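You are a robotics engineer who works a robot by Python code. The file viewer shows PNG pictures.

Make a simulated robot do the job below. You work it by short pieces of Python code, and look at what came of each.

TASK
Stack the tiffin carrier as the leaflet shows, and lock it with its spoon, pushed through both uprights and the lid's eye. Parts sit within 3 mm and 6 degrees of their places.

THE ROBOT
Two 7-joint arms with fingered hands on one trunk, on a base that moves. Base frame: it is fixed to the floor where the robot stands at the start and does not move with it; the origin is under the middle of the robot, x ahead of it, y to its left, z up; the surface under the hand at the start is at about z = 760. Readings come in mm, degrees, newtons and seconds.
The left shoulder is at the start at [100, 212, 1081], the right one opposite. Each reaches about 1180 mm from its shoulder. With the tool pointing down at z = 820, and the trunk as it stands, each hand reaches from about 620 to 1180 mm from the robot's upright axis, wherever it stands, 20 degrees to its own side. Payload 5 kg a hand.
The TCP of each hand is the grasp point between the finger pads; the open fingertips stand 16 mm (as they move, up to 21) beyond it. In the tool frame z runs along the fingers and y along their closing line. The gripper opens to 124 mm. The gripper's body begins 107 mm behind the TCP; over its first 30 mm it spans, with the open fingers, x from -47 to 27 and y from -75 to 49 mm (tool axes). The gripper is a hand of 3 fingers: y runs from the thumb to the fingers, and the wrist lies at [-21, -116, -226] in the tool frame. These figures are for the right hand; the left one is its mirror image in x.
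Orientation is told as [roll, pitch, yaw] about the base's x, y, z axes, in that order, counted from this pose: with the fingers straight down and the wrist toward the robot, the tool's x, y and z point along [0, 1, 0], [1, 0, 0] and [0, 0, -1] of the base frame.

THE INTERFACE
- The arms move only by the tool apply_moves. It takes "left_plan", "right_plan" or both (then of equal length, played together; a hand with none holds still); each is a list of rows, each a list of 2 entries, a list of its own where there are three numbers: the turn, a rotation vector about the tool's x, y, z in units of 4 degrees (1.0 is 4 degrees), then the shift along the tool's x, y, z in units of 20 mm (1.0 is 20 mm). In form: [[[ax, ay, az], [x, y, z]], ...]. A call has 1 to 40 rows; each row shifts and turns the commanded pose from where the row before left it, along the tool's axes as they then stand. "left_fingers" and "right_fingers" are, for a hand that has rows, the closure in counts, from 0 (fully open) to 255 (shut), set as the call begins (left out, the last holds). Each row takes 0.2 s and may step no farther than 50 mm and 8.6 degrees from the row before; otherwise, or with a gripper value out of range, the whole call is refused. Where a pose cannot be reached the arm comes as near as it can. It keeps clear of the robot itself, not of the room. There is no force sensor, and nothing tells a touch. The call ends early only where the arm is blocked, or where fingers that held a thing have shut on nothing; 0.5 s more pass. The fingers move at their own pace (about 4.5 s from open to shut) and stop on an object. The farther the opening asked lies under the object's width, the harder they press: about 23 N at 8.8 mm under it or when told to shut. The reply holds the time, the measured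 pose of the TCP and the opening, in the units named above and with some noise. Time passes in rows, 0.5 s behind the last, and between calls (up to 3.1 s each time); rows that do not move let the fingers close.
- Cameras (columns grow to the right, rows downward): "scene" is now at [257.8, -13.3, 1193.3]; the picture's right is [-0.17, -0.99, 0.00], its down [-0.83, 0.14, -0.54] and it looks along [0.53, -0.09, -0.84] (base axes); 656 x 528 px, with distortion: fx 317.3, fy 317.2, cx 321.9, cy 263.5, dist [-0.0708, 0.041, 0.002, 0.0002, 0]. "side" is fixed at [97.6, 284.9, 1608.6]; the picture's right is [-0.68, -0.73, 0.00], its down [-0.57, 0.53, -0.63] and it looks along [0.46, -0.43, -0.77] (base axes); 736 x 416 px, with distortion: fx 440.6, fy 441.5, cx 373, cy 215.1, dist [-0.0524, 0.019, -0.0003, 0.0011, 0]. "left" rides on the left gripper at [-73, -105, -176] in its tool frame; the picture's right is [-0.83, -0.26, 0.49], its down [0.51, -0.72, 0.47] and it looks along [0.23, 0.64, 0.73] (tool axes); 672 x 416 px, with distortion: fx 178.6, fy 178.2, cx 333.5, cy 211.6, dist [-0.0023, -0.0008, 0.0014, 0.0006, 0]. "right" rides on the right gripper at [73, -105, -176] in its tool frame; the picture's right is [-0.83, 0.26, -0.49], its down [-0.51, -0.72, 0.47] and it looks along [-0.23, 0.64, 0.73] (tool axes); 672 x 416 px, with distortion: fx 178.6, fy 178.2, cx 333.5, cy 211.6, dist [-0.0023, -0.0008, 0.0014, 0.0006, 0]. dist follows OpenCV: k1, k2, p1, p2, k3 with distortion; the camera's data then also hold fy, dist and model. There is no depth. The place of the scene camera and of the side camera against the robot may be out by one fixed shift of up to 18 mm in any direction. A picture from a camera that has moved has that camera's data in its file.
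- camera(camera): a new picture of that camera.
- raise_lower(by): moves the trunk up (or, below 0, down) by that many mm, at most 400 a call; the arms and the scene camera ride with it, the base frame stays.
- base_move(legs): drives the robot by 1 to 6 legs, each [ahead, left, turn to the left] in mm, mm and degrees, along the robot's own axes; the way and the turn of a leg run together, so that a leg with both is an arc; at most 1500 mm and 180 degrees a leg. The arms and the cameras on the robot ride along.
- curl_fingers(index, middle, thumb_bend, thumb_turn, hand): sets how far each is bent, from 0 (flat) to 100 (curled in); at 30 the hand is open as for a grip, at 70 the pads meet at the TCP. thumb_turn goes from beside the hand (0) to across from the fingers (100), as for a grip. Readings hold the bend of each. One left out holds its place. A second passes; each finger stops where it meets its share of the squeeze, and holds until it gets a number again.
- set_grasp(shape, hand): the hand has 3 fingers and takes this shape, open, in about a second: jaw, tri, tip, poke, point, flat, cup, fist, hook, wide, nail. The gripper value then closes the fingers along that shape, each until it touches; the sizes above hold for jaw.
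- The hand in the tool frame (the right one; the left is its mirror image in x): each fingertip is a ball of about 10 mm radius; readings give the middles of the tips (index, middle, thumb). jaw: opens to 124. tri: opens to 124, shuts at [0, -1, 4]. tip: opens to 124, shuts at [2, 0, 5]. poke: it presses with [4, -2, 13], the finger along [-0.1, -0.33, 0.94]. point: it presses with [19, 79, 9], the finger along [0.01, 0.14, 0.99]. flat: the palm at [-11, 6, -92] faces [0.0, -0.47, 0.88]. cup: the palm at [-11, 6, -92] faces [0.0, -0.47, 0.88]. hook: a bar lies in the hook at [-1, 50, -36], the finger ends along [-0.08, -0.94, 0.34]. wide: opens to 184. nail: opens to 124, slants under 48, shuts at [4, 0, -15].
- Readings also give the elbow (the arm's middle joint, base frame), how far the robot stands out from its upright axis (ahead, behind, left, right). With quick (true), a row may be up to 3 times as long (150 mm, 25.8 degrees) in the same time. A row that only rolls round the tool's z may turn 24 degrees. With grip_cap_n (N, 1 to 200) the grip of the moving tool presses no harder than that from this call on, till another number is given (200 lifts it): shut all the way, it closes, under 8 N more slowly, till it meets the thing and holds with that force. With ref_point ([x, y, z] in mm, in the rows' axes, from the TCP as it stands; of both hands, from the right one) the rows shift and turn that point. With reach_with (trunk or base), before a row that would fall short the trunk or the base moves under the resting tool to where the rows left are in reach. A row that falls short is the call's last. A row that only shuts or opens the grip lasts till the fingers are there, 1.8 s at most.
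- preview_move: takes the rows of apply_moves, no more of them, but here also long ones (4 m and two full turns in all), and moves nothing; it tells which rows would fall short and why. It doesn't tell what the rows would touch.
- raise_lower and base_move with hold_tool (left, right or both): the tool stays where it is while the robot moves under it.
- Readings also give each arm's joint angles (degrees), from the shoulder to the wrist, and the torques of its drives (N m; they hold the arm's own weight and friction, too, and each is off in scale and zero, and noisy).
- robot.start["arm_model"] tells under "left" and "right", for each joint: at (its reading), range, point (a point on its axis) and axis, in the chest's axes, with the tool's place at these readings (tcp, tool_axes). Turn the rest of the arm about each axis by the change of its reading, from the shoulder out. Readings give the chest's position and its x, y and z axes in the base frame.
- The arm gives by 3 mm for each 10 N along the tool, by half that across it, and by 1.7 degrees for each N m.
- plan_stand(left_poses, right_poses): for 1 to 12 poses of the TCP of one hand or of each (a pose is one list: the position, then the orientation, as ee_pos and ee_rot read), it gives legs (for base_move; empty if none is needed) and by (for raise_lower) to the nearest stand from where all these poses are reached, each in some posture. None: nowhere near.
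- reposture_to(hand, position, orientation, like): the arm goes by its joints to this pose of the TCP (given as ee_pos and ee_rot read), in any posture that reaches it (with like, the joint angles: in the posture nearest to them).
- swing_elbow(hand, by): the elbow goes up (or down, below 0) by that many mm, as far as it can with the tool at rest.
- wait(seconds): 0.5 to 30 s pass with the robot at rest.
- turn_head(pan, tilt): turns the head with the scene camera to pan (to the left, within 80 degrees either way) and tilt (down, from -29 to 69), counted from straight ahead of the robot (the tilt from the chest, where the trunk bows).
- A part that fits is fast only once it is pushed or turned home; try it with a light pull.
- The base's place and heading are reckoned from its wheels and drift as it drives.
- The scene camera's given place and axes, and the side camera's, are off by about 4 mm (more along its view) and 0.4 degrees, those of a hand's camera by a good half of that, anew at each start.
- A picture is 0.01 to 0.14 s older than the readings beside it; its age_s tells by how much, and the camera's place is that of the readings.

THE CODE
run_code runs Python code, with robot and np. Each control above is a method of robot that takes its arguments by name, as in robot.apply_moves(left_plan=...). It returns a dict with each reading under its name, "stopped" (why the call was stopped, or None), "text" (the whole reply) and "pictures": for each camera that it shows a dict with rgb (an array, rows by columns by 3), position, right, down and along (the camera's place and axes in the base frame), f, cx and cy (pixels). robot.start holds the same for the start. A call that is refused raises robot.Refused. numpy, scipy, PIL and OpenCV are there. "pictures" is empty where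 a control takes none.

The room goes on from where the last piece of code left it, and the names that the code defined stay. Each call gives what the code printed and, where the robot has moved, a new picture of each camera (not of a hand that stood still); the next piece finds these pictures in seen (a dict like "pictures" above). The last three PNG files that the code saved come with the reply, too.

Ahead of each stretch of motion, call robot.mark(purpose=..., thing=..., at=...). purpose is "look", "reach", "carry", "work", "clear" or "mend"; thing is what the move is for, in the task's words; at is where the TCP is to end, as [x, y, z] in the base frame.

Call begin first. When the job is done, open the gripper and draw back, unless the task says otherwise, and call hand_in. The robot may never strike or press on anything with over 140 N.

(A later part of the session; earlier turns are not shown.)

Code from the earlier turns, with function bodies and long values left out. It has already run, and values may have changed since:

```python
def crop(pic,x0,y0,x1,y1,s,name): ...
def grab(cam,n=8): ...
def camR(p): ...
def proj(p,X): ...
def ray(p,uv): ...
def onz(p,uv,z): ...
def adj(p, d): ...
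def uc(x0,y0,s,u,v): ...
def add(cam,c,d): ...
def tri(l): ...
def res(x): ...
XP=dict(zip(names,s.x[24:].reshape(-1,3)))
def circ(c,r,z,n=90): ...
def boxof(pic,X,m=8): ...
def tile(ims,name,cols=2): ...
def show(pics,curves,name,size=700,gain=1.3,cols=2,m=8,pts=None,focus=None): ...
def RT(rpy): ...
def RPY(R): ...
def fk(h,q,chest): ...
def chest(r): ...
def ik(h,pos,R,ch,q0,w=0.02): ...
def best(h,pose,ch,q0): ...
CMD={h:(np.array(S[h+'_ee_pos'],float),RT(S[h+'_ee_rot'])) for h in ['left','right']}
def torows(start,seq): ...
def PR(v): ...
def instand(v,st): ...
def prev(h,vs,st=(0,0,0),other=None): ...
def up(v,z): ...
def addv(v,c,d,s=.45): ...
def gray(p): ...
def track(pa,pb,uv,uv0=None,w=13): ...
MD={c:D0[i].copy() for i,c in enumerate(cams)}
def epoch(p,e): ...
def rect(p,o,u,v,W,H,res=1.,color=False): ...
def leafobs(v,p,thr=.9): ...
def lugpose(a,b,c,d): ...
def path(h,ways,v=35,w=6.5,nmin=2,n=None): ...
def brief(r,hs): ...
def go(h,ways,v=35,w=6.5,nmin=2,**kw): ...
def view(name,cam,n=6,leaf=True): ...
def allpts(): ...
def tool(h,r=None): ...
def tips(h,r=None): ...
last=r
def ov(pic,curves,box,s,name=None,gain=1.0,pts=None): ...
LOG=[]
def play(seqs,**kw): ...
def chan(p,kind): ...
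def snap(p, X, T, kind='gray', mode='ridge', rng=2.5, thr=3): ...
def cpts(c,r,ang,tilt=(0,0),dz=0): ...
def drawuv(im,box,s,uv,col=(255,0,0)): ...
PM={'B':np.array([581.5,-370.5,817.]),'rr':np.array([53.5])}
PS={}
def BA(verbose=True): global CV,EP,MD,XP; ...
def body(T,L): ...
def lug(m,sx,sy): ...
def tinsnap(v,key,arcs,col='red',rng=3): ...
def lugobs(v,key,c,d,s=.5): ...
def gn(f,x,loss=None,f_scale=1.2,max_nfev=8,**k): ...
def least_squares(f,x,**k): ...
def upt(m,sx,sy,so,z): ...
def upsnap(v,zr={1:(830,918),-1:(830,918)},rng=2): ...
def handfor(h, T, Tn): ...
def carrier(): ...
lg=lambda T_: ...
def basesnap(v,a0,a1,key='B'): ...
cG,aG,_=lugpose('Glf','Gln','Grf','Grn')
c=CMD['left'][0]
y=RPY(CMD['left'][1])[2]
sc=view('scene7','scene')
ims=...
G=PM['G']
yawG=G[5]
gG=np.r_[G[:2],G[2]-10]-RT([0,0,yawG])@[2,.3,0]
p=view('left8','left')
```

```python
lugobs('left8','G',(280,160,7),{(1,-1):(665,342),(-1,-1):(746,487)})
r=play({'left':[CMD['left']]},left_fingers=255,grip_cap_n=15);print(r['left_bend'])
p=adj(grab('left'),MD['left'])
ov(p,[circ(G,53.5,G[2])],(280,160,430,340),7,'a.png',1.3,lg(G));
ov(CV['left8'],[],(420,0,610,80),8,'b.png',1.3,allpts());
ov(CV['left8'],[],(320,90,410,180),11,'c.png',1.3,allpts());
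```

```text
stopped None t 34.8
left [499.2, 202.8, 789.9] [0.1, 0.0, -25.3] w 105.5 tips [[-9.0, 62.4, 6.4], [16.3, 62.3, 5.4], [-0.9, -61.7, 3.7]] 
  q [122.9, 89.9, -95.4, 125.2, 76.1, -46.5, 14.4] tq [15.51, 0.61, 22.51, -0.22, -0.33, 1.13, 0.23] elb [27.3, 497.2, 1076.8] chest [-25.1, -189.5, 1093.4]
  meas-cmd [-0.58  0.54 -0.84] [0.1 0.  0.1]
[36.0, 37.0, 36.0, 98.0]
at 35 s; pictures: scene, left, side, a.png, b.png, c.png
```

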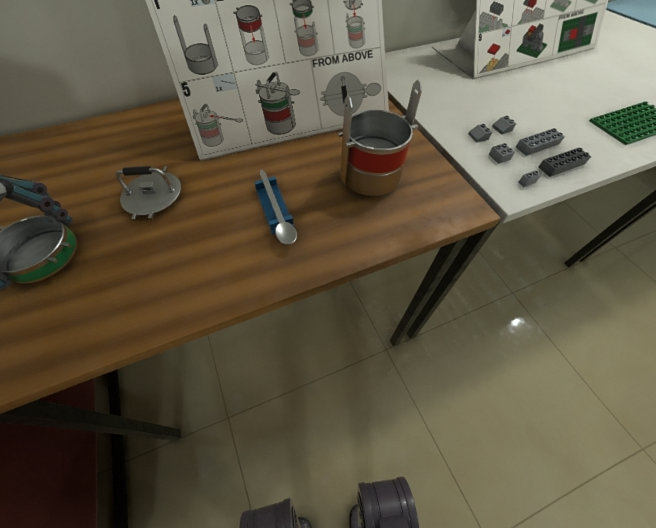

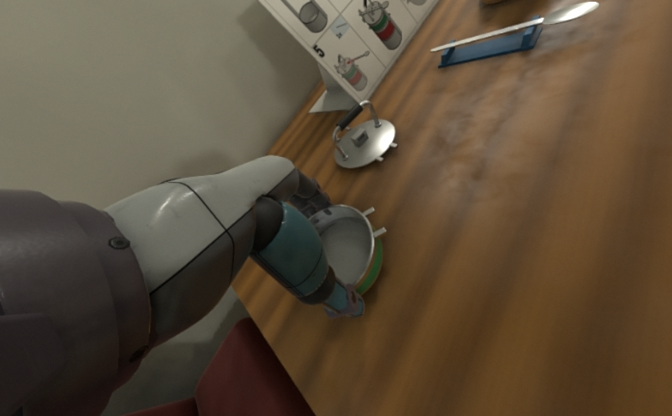

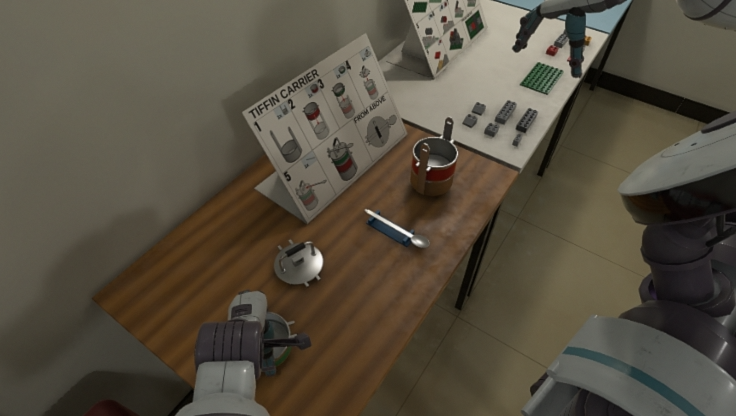

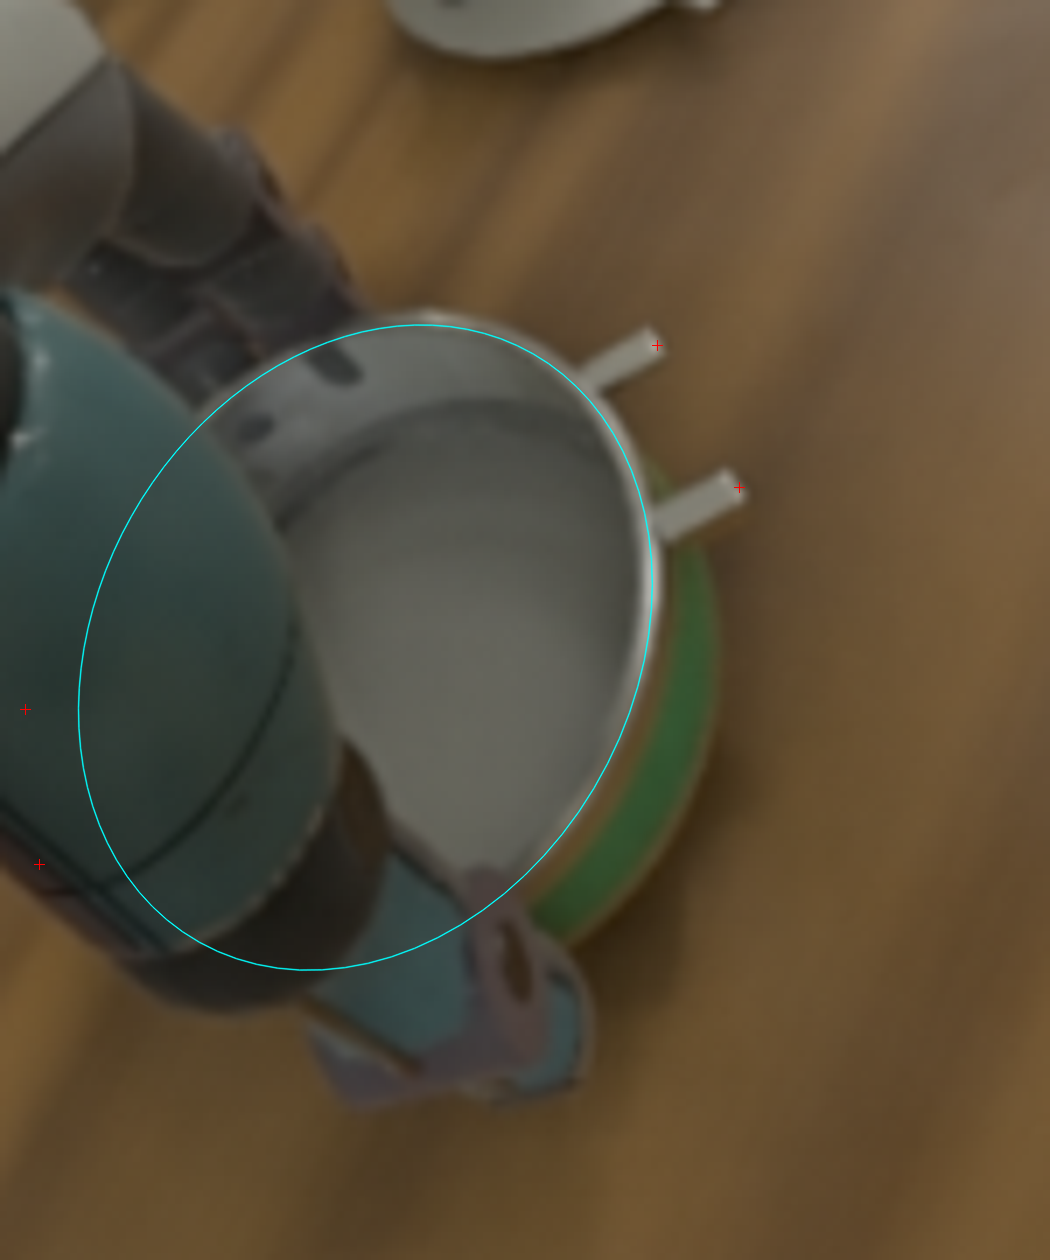

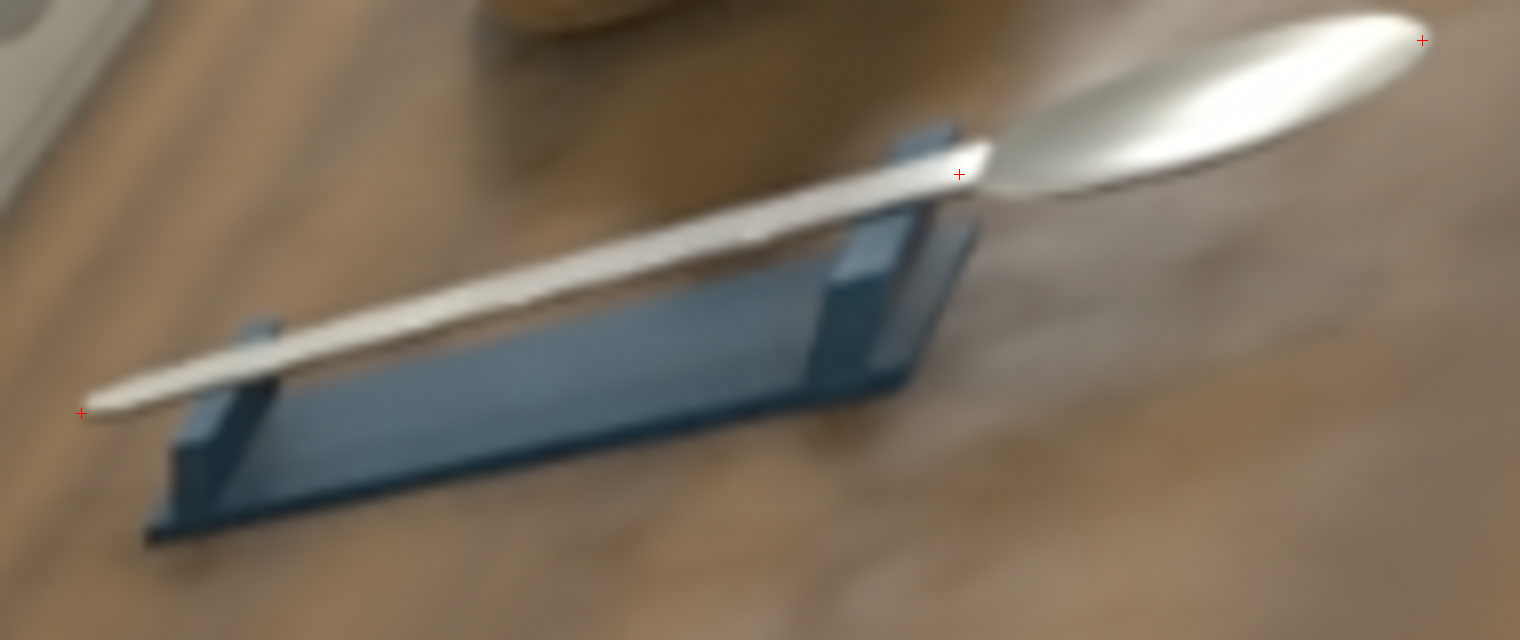

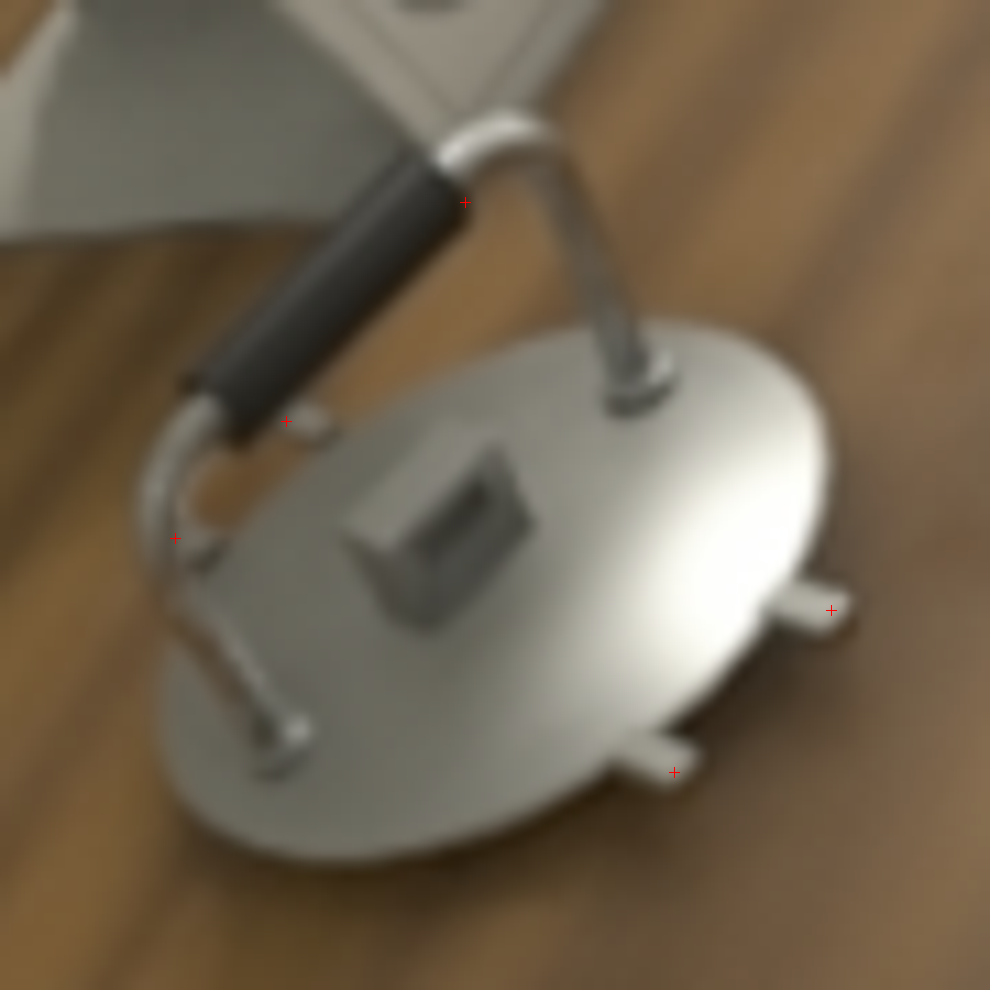

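```python
addv('left8',(420,0,8),dict(Stip=(84,409),Sneck=(980,165),Send=(1432,38)))
addv('left7',(420,0,8),dict(Stip=(103,672),Sneck=(877,549),Send=(1237,483)))
addv('left8',(320,90,11),dict(Lnl=(688,770),Lnr=(842,613)))
yw=12.3+.3;hG=np.r_[PM['B'][:2],981]-RT([0,0,yw])@[2.3,1.2,0]
robot.mark(purpose='carry',thing='green tin',at=[hG[0],hG[1],892])
r=go('left',[[500,195,850,0,0,yawG+1],[535,30,955,0,0,-12],[565,-200,987,0,0,4],[*hG,0,0,yw]],v=35)
p=view('left9','left');sc=view('scene9','scene');rc=view('right9','right')
PM['T9']=np.array([*PM['B'][:2],992,0,0,12.3])
ov(p,[],(280,160,440,340),7,'a.png',1.3,lg(PM['T9']));
ov(sc,[],(310,20,470,210),6,'b.png',1.3,lg(PM['T9']));
ov(rc,[],(150,90,300,250),7,'c.png',1.3,lg(PM['T9']));
```

```text
stopped None t 40.3
left [578.6, -373.6, 981.8] [0.0, -0.3, 12.6] w 104.6 tips [[-9.3, 61.2, 5.5], [14.8, 61.1, 5.0], [-0.9, -61.7, 3.7]] 
  q [142.2, 9.6, -91.2, 103.2, 69.6, -97.8, 104.1] tq [45.37, 1.41, 23.09, -5.7, -1.91, -0.16, 0.2] elb [447.9, 65.2, 1211.7] chest [-25.9, -190.1, 1095.3]
  meas-cmd [0.17 1.63 0.8 ] [ 0.  -0.3  0. ]
leaf pts 7
leaf pts 11
leaf pts 5
at 40 s; pictures: scene, left, side, a.png, b.png, c.png
```

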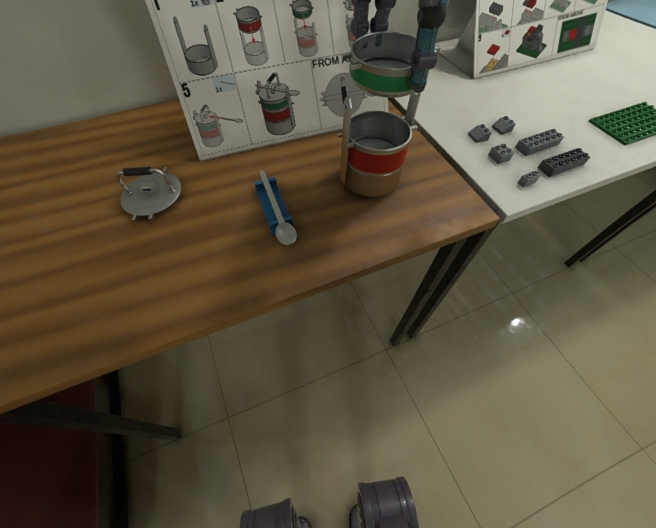

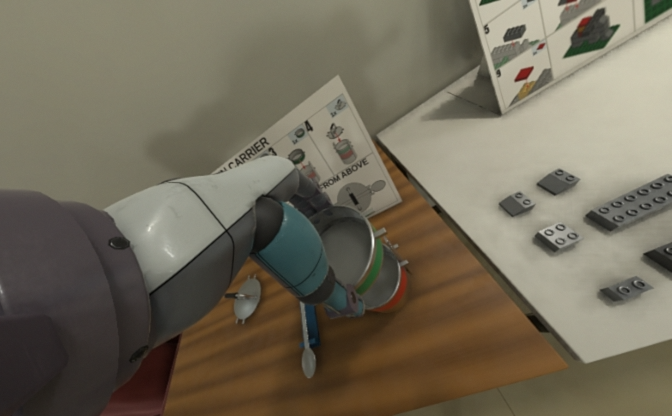

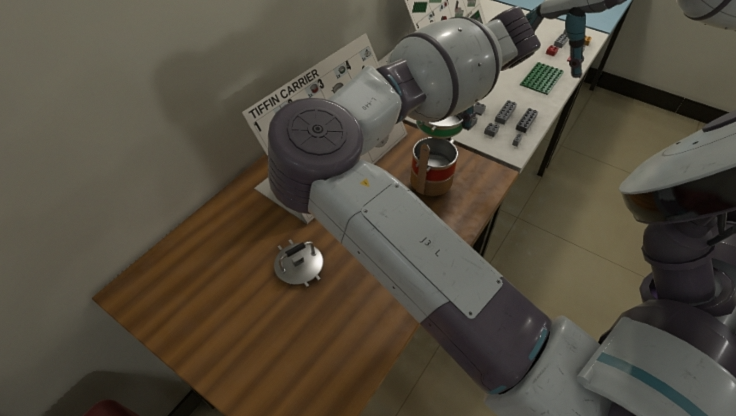

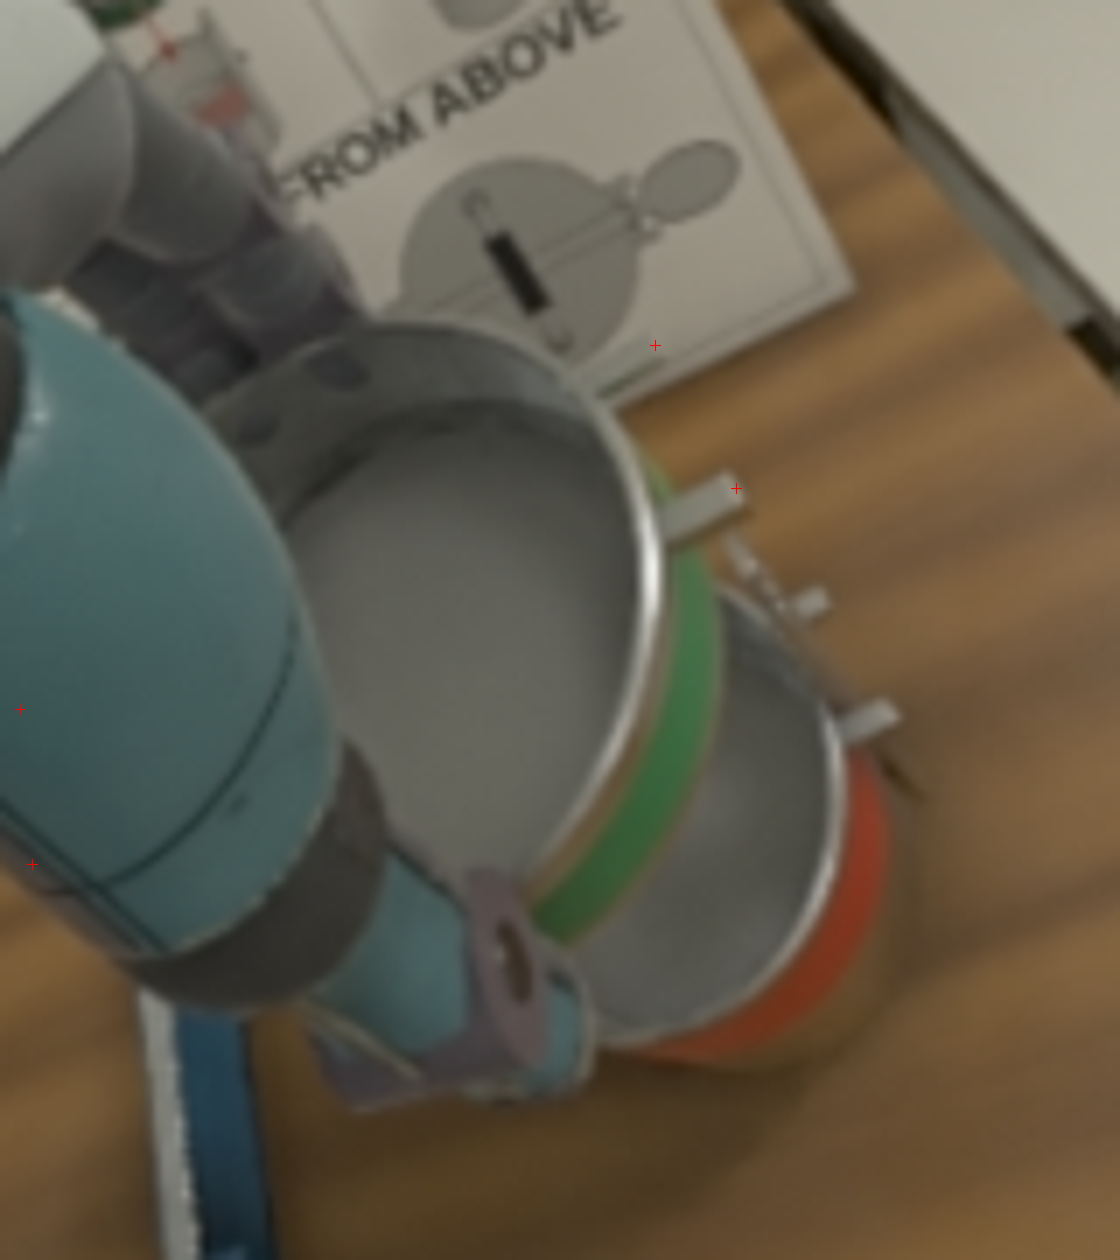

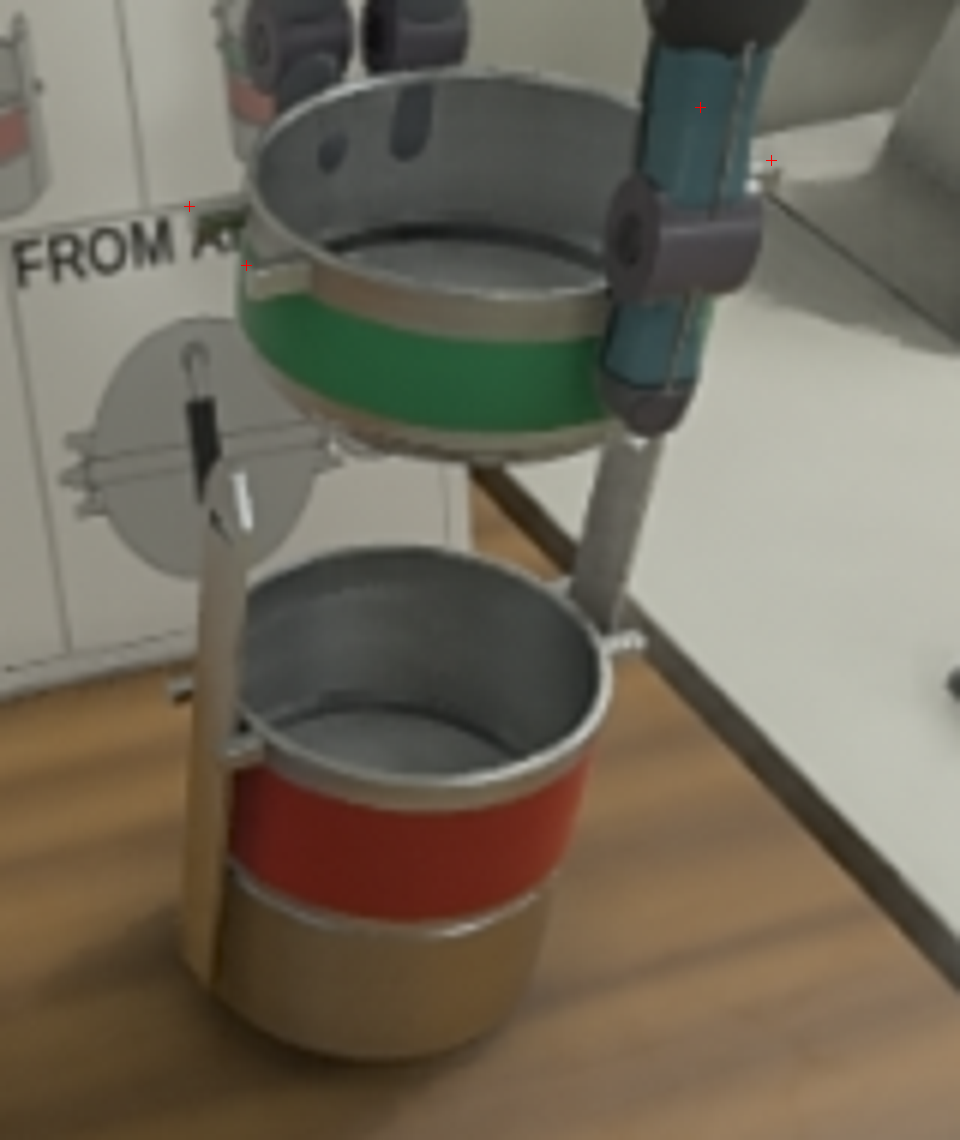

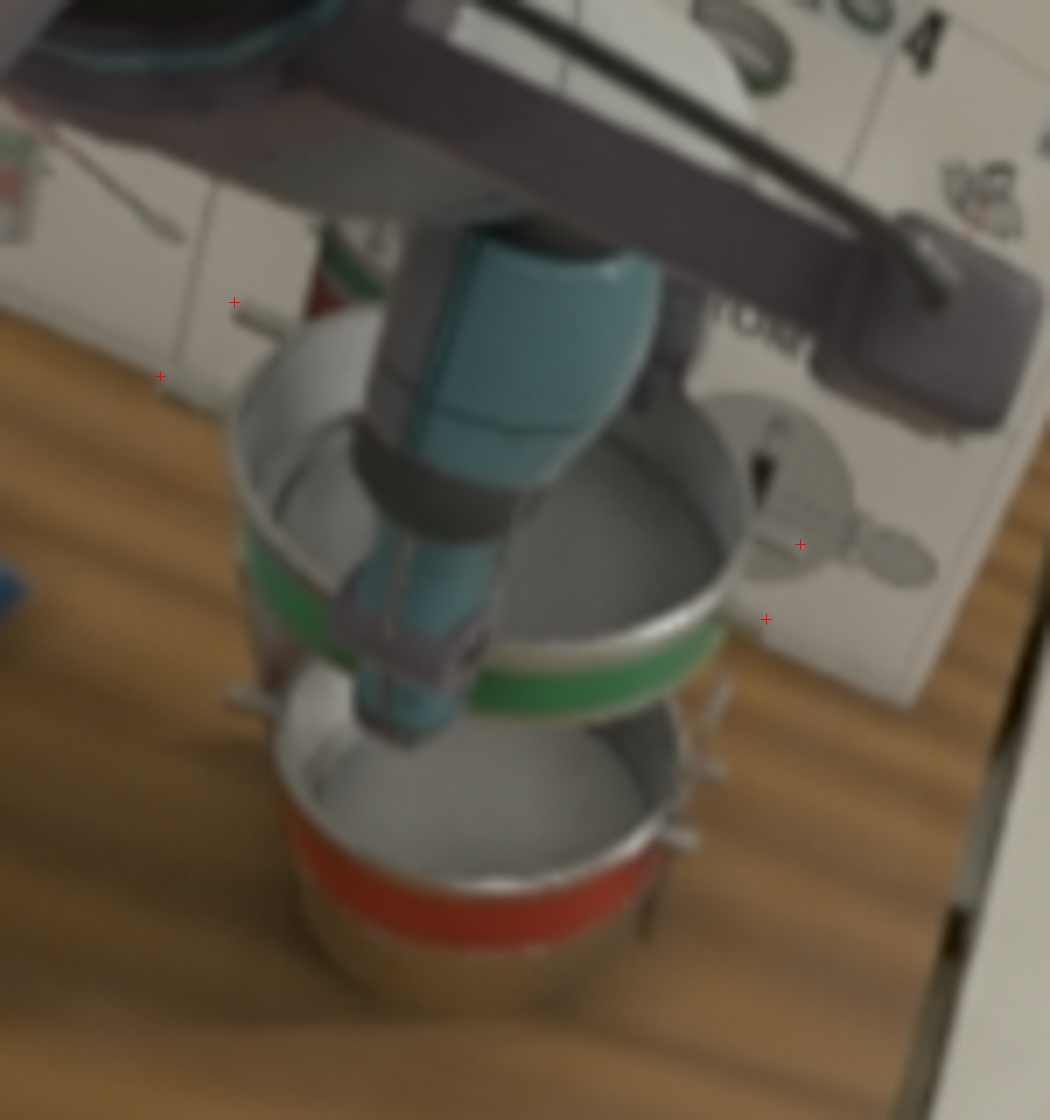

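```python
import time;t0=time.time()
lugobs('left9','T9',(280,160,7),{(-1,-1):(738,484)})
lugobs('scene9','T9',(310,20,6),{(-1,1):(249,266),(-1,-1):(778,163)})
lugobs('right9','T9',(150,90,7),{(1,1):(237,302),(-1,1):(160,376)})
lugobs('left9','T6',(280,160,7),{(1,-1):(826,596),(-1,-1):(894,709)})
lugobs('right9','T6',(150,90,7),{(-1,1):(228,693),(-1,-1):(696,838),(1,-1):(724,772)})
PM['T9'][2]=991
ims=[tinsnap('left9','T9',[('rim',(205,320)),('up',(210,255)),('lo',(210,265))],'green',2.5),tinsnap('scene9','T9',[('up',(125,185)),('lo',(105,185)),('rim',(0,80)),('rim',(125,185))],'green',2.5),tinsnap('right9','T9',[('up',(205,255)),('lo',(135,165)),('lo',(205,260)),('rim',(215,270))],'green',2.5),
tinsnap('left9','T6',[('rim',(180,270)),('lo',(190,260))],'red',2.5),tinsnap('scene9','T6',[('rim',(130,280)),('up',(125,220)),('lo',(125,215))],'red',2.5),tinsnap('right9','T6',[('rim',(140,265)),('up',(150,250)),('lo',(150,250))],'red',2.5)]
BA(False);print(time.time()-t0,CMD['left'][0])
```

```text
{'scene': array([-2.71,  9.49,  1.46, -0.4 ,  0.19,  0.47]), 'side': array([-0.95,  9.01,  0.41,  0.2 ,  0.11,  0.15]), 'left': array([-1.34,  0.37,  2.75, -0.08,  0.22, -0.03]), 'right': array([ 3.9 ,  0.81, -0.58, -0.07,  0.24, -0.31])} [ 0.29 -0.62 -0.01]
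{'B': array([ 579.09, -372.56,  818.19]), 'rr': array([53.64]), 'T4': array([ 580.13, -374.54, 1012.53,   -0.23,   -0.04,   10.8 ]), 'band': array([ 54.42,  -9.11, -46.93]), 'lug': array([14.52, 65.92, -1.37]), 'U': array([12.36, 58.66, 20.7 ,  3.07]), 'T5': array([ 580.13, -371.68,  941.12,   -0.87,    0.21,   12.57]), 'T6': array([ 578.49, -372.93,  870.32,    0.17,   -0.23,   13.07]), 'G': array([500.39, 204.07, 800.53,  -0.  ,  -0.  , -25.34]), 'gband': array([-28.3]), 'T9': array([ 578.05, -373.2 ,  991.79,    0.37,    0.51,   12.21])}
5.240597724914551 [ 578.43 -375.23  981.  ]
at 40 s; pictures: none, as the robot has not moved
```

```python
T=PM['T9'];w1=handfor('left',T,[578.9,-372.8,903,T[3],T[4],12.4]);w0=w1.copy();w0[2]=CMD['left'][0][2]-13
robot.mark(purpose='carry',thing='green tin',at=list(w1[:3]))
r=go('left',[w0,w1],v=9)
p=view('left10','left');sc=view('scene10','scene')
PM['T10']=np.array([578.9,-372.8,903.8,0,0,12.4])
ov(p,[],(280,160,440,340),7,'a.png',1.3,lg(PM['T10']));
ov(sc,[cpts(PM['T10'][:3],53.5,np.arange(-30,200,5))[0]],(310,60,450,210),8,'b.png',1.3,lg(PM['T10']));
```

```text
stopped None t 43.4
left [579.4, -373.1, 891.7] [-0.1, -0.3, 12.6] w 104.5 tips [[-9.3, 61.2, 5.5], [14.8, 61.1, 5.0], [-0.9, -61.7, 3.7]] 
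  q [137.0, 9.4, -96.4, 105.1, 63.5, -94.6, 108.2] tq [44.83, 1.87, 24.17, -4.68, -1.88, -0.38, 0.11] elb [463.2, 60.6, 1166.5] chest [-25.7, -190.5, 1092.9]
  meas-cmd [ 0.12  1.73 -0.51] [-0.1  -0.3  -0.19]
leaf pts 13
leaf pts 10
at 43 s; pictures: scene, left, side, a.png, b.png
```

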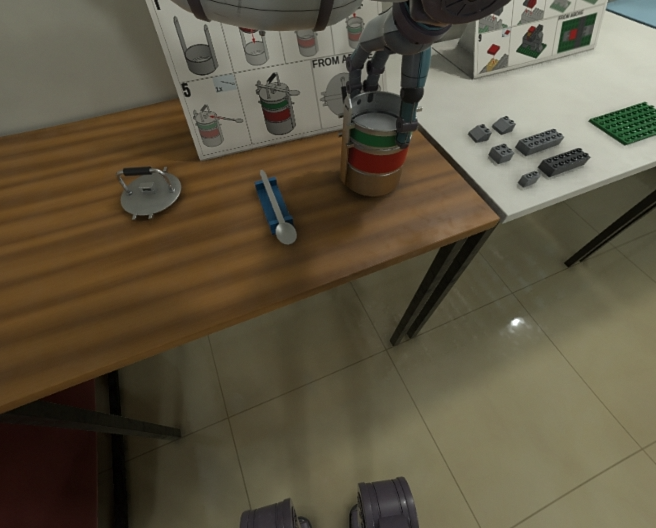

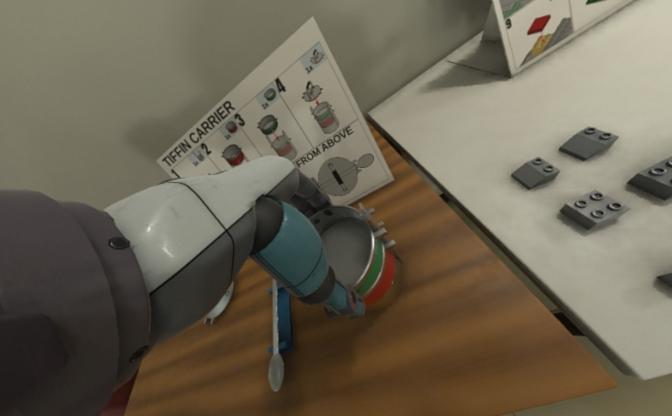

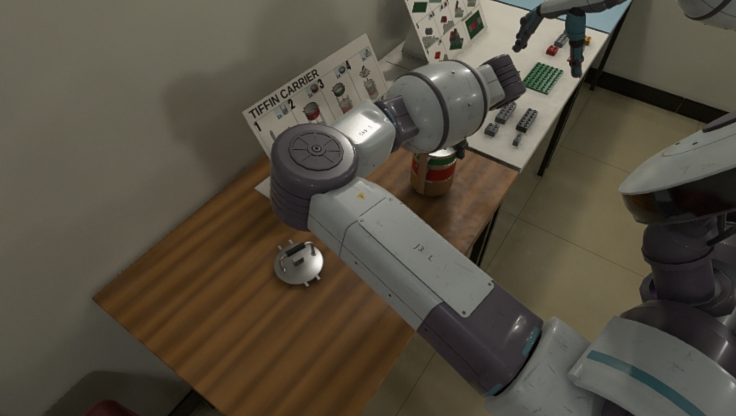

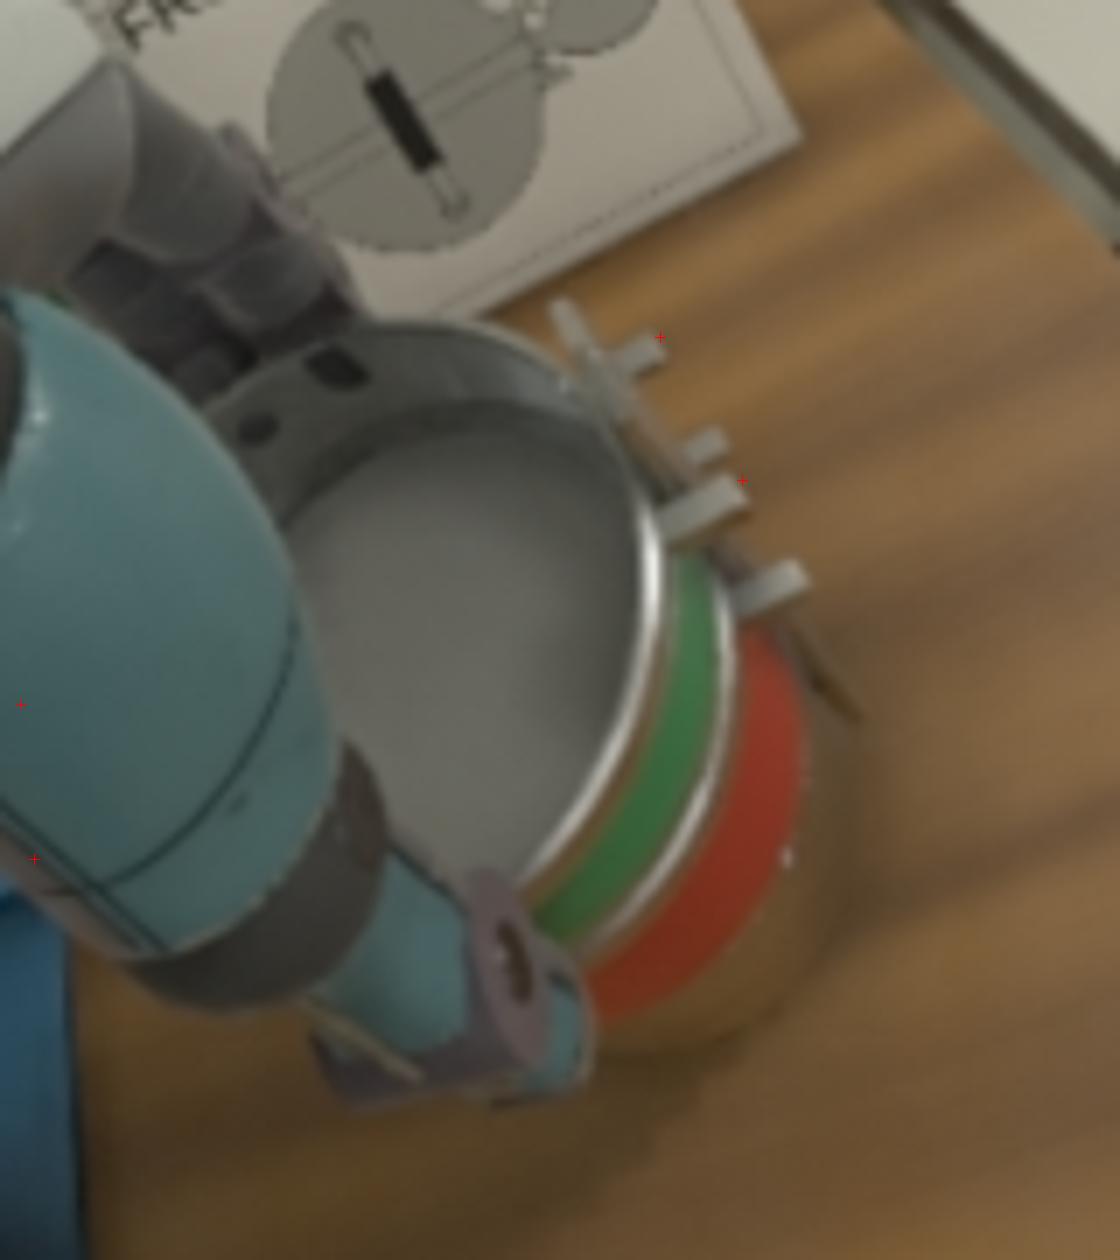

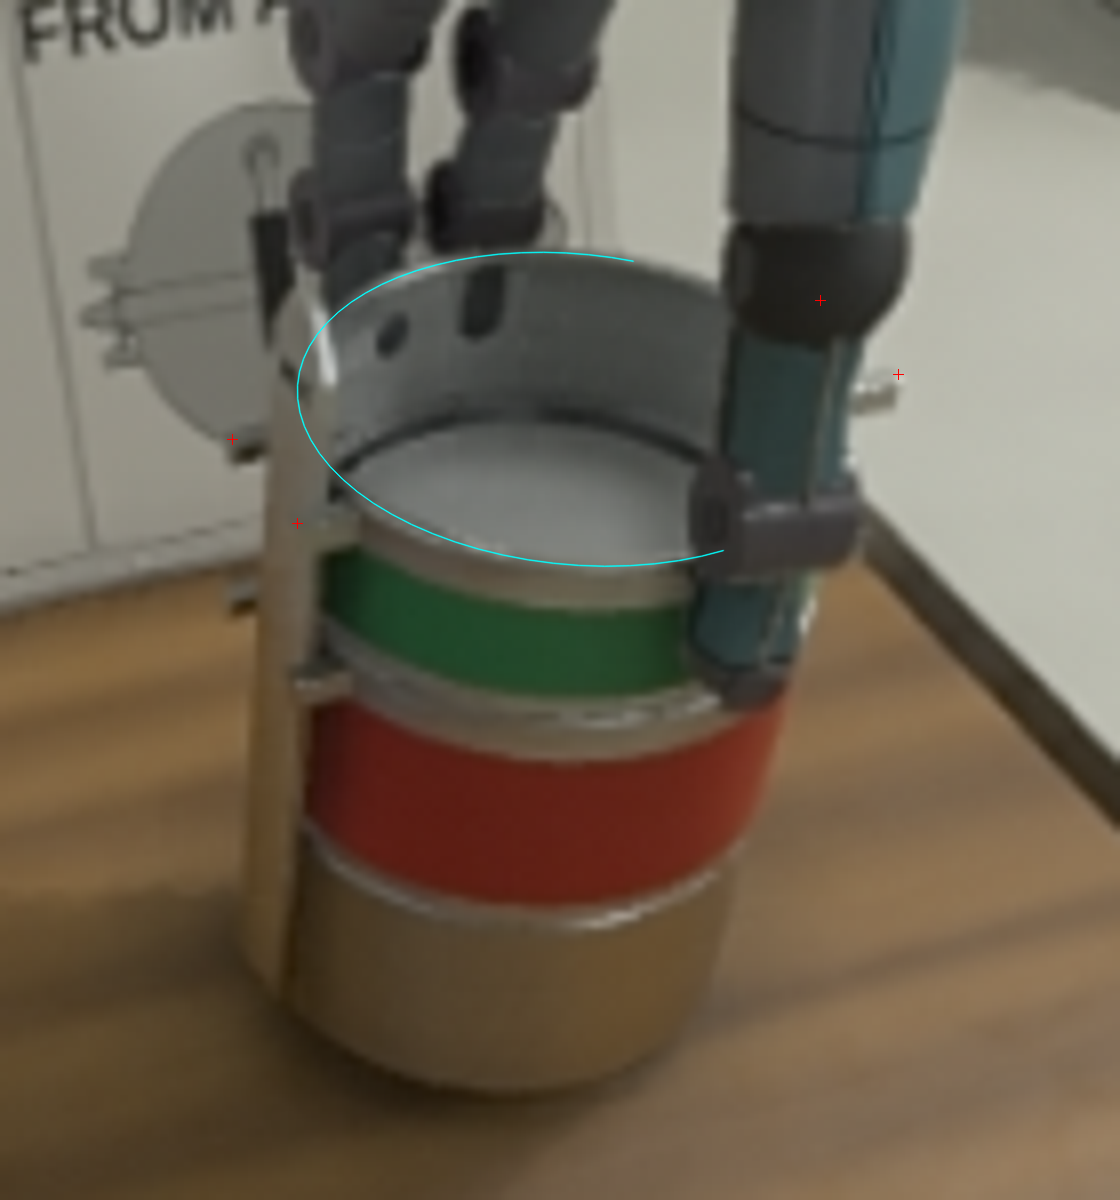

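```python
addv('scene0',(80,110,5),dict(Kl=(787,460),Kr=(929,452)))
addv('side0',(170,190,6),dict(Kl=(700,387),Kr=(806,333)))
addv('left0',(355,265,6),dict(Kl=(840,814),Kr=(1040,795)))
addv('scene1',(0,95,7),dict(Kl=(868,538),Kr=(1055,524)))
addv('left2',(460,180,6),dict(Kl=(620,815),Kr=(852,543)))
addv('left8',(320,90,11),dict(Kl=(211,412),Kr=(447,178)))
BA(False)
K=(XP['Kl']+XP['Kr'])/2;dK=XP['Kl']-XP['Kr'];print(K,dK,np.linalg.norm(dK),np.degrees(np.arctan2(dK[1],dK[0])))
cL,aL,_=lugpose('Lfl','Lfr','Lnl','Lnr');print(cL,aL,_)
ax=dK/np.linalg.norm(dK);e1=np.cross(ax,[0,0,1]);t=np.linspace(0,2*np.pi,40)[:,None]
cur=[XP[k]+6.5*(np.cos(t)*e1+np.sin(t)*[0,0,1]) for k in('Kl','Kr')]+[circ(cL,54.7,cL[2]-1)]
show([CV[v] for v in['left2','left8','scene0','scene1']],cur,'a.png')
print({k:XP[k] for k in['Stip','Sneck','Send','Hn','Hf']})
```

```text
{'scene': array([-2.45,  9.43,  1.33, -0.41,  0.18,  0.47]), 'side': array([-0.87,  8.62,  0.4 ,  0.18,  0.11,  0.15]), 'left': array([-1.19,  0.24,  2.65, -0.1 ,  0.23, -0.03]), 'right': array([ 4.19,  0.94, -0.52, -0.07,  0.22, -0.31])} [ 0.29 -0.71 -0.  ]
{'B': array([ 578.99, -372.75,  818.14]), 'rr': array([53.64]), 'T4': array([ 580.08, -374.76, 1012.51,   -0.22,   -0.03,   10.8 ]), 'band': array([ 54.43,  -9.11, -46.93]), 'lug': array([14.52, 65.92, -1.37]), 'U': array([12.37, 58.67, 20.7 ,  3.06]), 'T5': array([ 580.07, -371.89,  941.08,   -0.86,    0.23,   12.58]), 'T6': array([ 578.38, -373.12,  870.28,    0.18,   -0.22,   13.08]), 'G': array([500.29, 203.91, 800.55,  -0.  ,  -0.  , -25.35]), 'gband': array([-28.3]), 'T9': array([ 577.99, -373.41,  991.76,    0.38,    0.52,   12.22]), 'T10': array([ 578.9, -372.8,  903.8,    0. ,    0. ,   12.4])}
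[609.39  38.26 822.45] [ 5.23 44.7  -0.02] 45.0072699733692 83.32194828247995
[609.52  38.02 773.71] -7.130023295878469 132.30694549714755
{'Stip': array([ 614.38, -169.62,  784.08]), 'Sneck': array([ 479.27, -194.74,  784.12]), 'Send': array([ 434.88, -200.03,  786.54]), 'Hn': array([ 564.59, -312.52,  921.32]), 'Hf': array([ 591.6 , -430.07,  920.18])}
at 43 s; pictures: a.png
```

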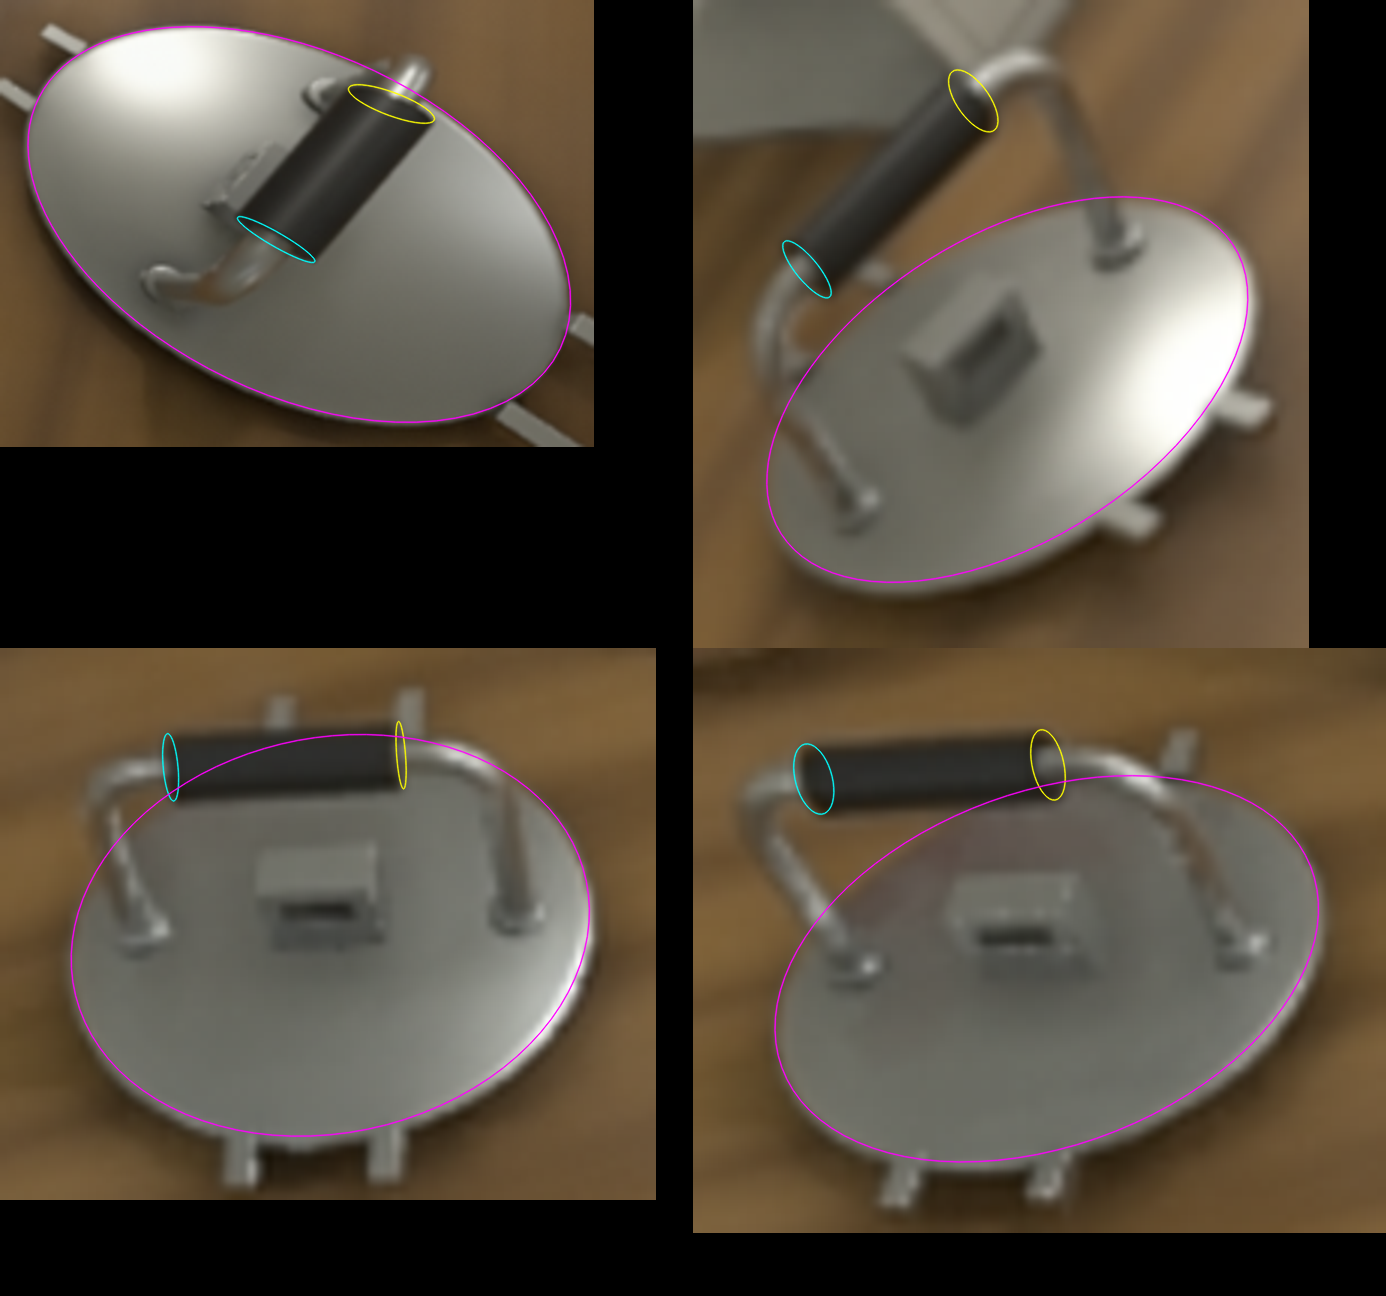

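```python
CMD['left']=(CMD['left'][0]+[0,.7,0],CMD['left'][1])
c=CMD['left'][0];y=RPY(CMD['left'][1])[2];yawL=-7.0
gL=K+[0,0,1]-RT([0,0,yawL])@[2,0,0]
robot.mark(purpose='clear',thing='green tin',at=[c[0],c[1],935])
r=play({'left':[CMD['left']]},left_fingers=0)
assert r['left_fingertips'][0][1]>68 and r['left_fingertips'][2][1]<-68
r=go('left',[[c[0],c[1],935,0,0,y]],v=25)
robot.mark(purpose='reach',thing='lid',at=list(gL))
r=go('left',[[c[0],c[1]+18,968,0,0,y-.5],[595,-130,950,0,0,1],[gL[0],gL[1],870,0,0,yawL]],v=34,left_fingers=165)
p=view('left11','left');sc=view('scene11','scene');rc=view('right11','right')
ov(p,[],(280,170,440,340),7,'a.png',1.3,np.vstack([allpts(),tips('left')]));
ov(sc,[cpts(PM['T10'][:3],53.5,np.arange(-30,200,5))[0]],(310,60,450,210),8,'b.png',1.3,lg(PM['T10']));
ov(sc,[],(40,60,210,230),7,'c.png',1.3,tips('left'));
```

```text
stopped None t 45.3
left [579.3, -372.9, 891.8] [0.0, 0.1, 12.6] w 117.9 tips [[-8.7, 71.8, 3.9], [16.0, 70.6, 5.3], [-0.6, -72.7, 2.3]] 
  q [137.0, 9.4, -96.2, 104.9, 63.9, -94.6, 107.9] tq [44.47, -0.24, 22.61, -3.97, -1.77, -0.2, 0.07] elb [461.8, 68.0, 1162.7] chest [-25.6, -190.5, 1092.9]
  meas-cmd [ 0.02  1.23 -0.41] [-0.    0.1  -0.19]
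stopped None t 46.4
left [579.4, -374.0, 934.3] [-0.1, 0.1, 12.6] w 117.9 tips [[-8.7, 71.8, 3.9], [16.0, 70.6, 5.3], [-0.6, -72.7, 2.3]] 
  q [139.9, 9.6, -93.7, 104.2, 67.1, -96.0, 105.9] tq [44.24, 1.61, 22.55, -5.81, -1.56, -0.48, 0.31] elb [454.9, 66.2, 1189.8] chest [-25.7, -190.6, 1091.0]
  meas-cmd [ 0.12  0.13 -0.7 ] [-0.1   0.1  -0.19]
stopped None t 50.5
left [609.9, 37.0, 869.5] [0.1, 0.1, -7.3] w 44.6 tips [[-8.7, 31.5, 5.4], [15.1, 32.6, 4.4], [0.5, -32.5, 3.6]] 
  q [132.1, 63.2, -95.8, 122.1, 61.0, -66.6, 58.7] tq [31.29, -3.56, 23.56, -2.5, -1.24, 0.55, 0.24] elb [241.5, 432.2, 1106.5] chest [-26.2, -189.6, 1096.5]
  meas-cmd [ 0.75  0.73 -0.5 ] [ 0.1  0.1 -0.3]
leaf pts 11
leaf pts 13
leaf pts 18
at 51 s; pictures: scene, left, side, a.png, b.png, c.png
```

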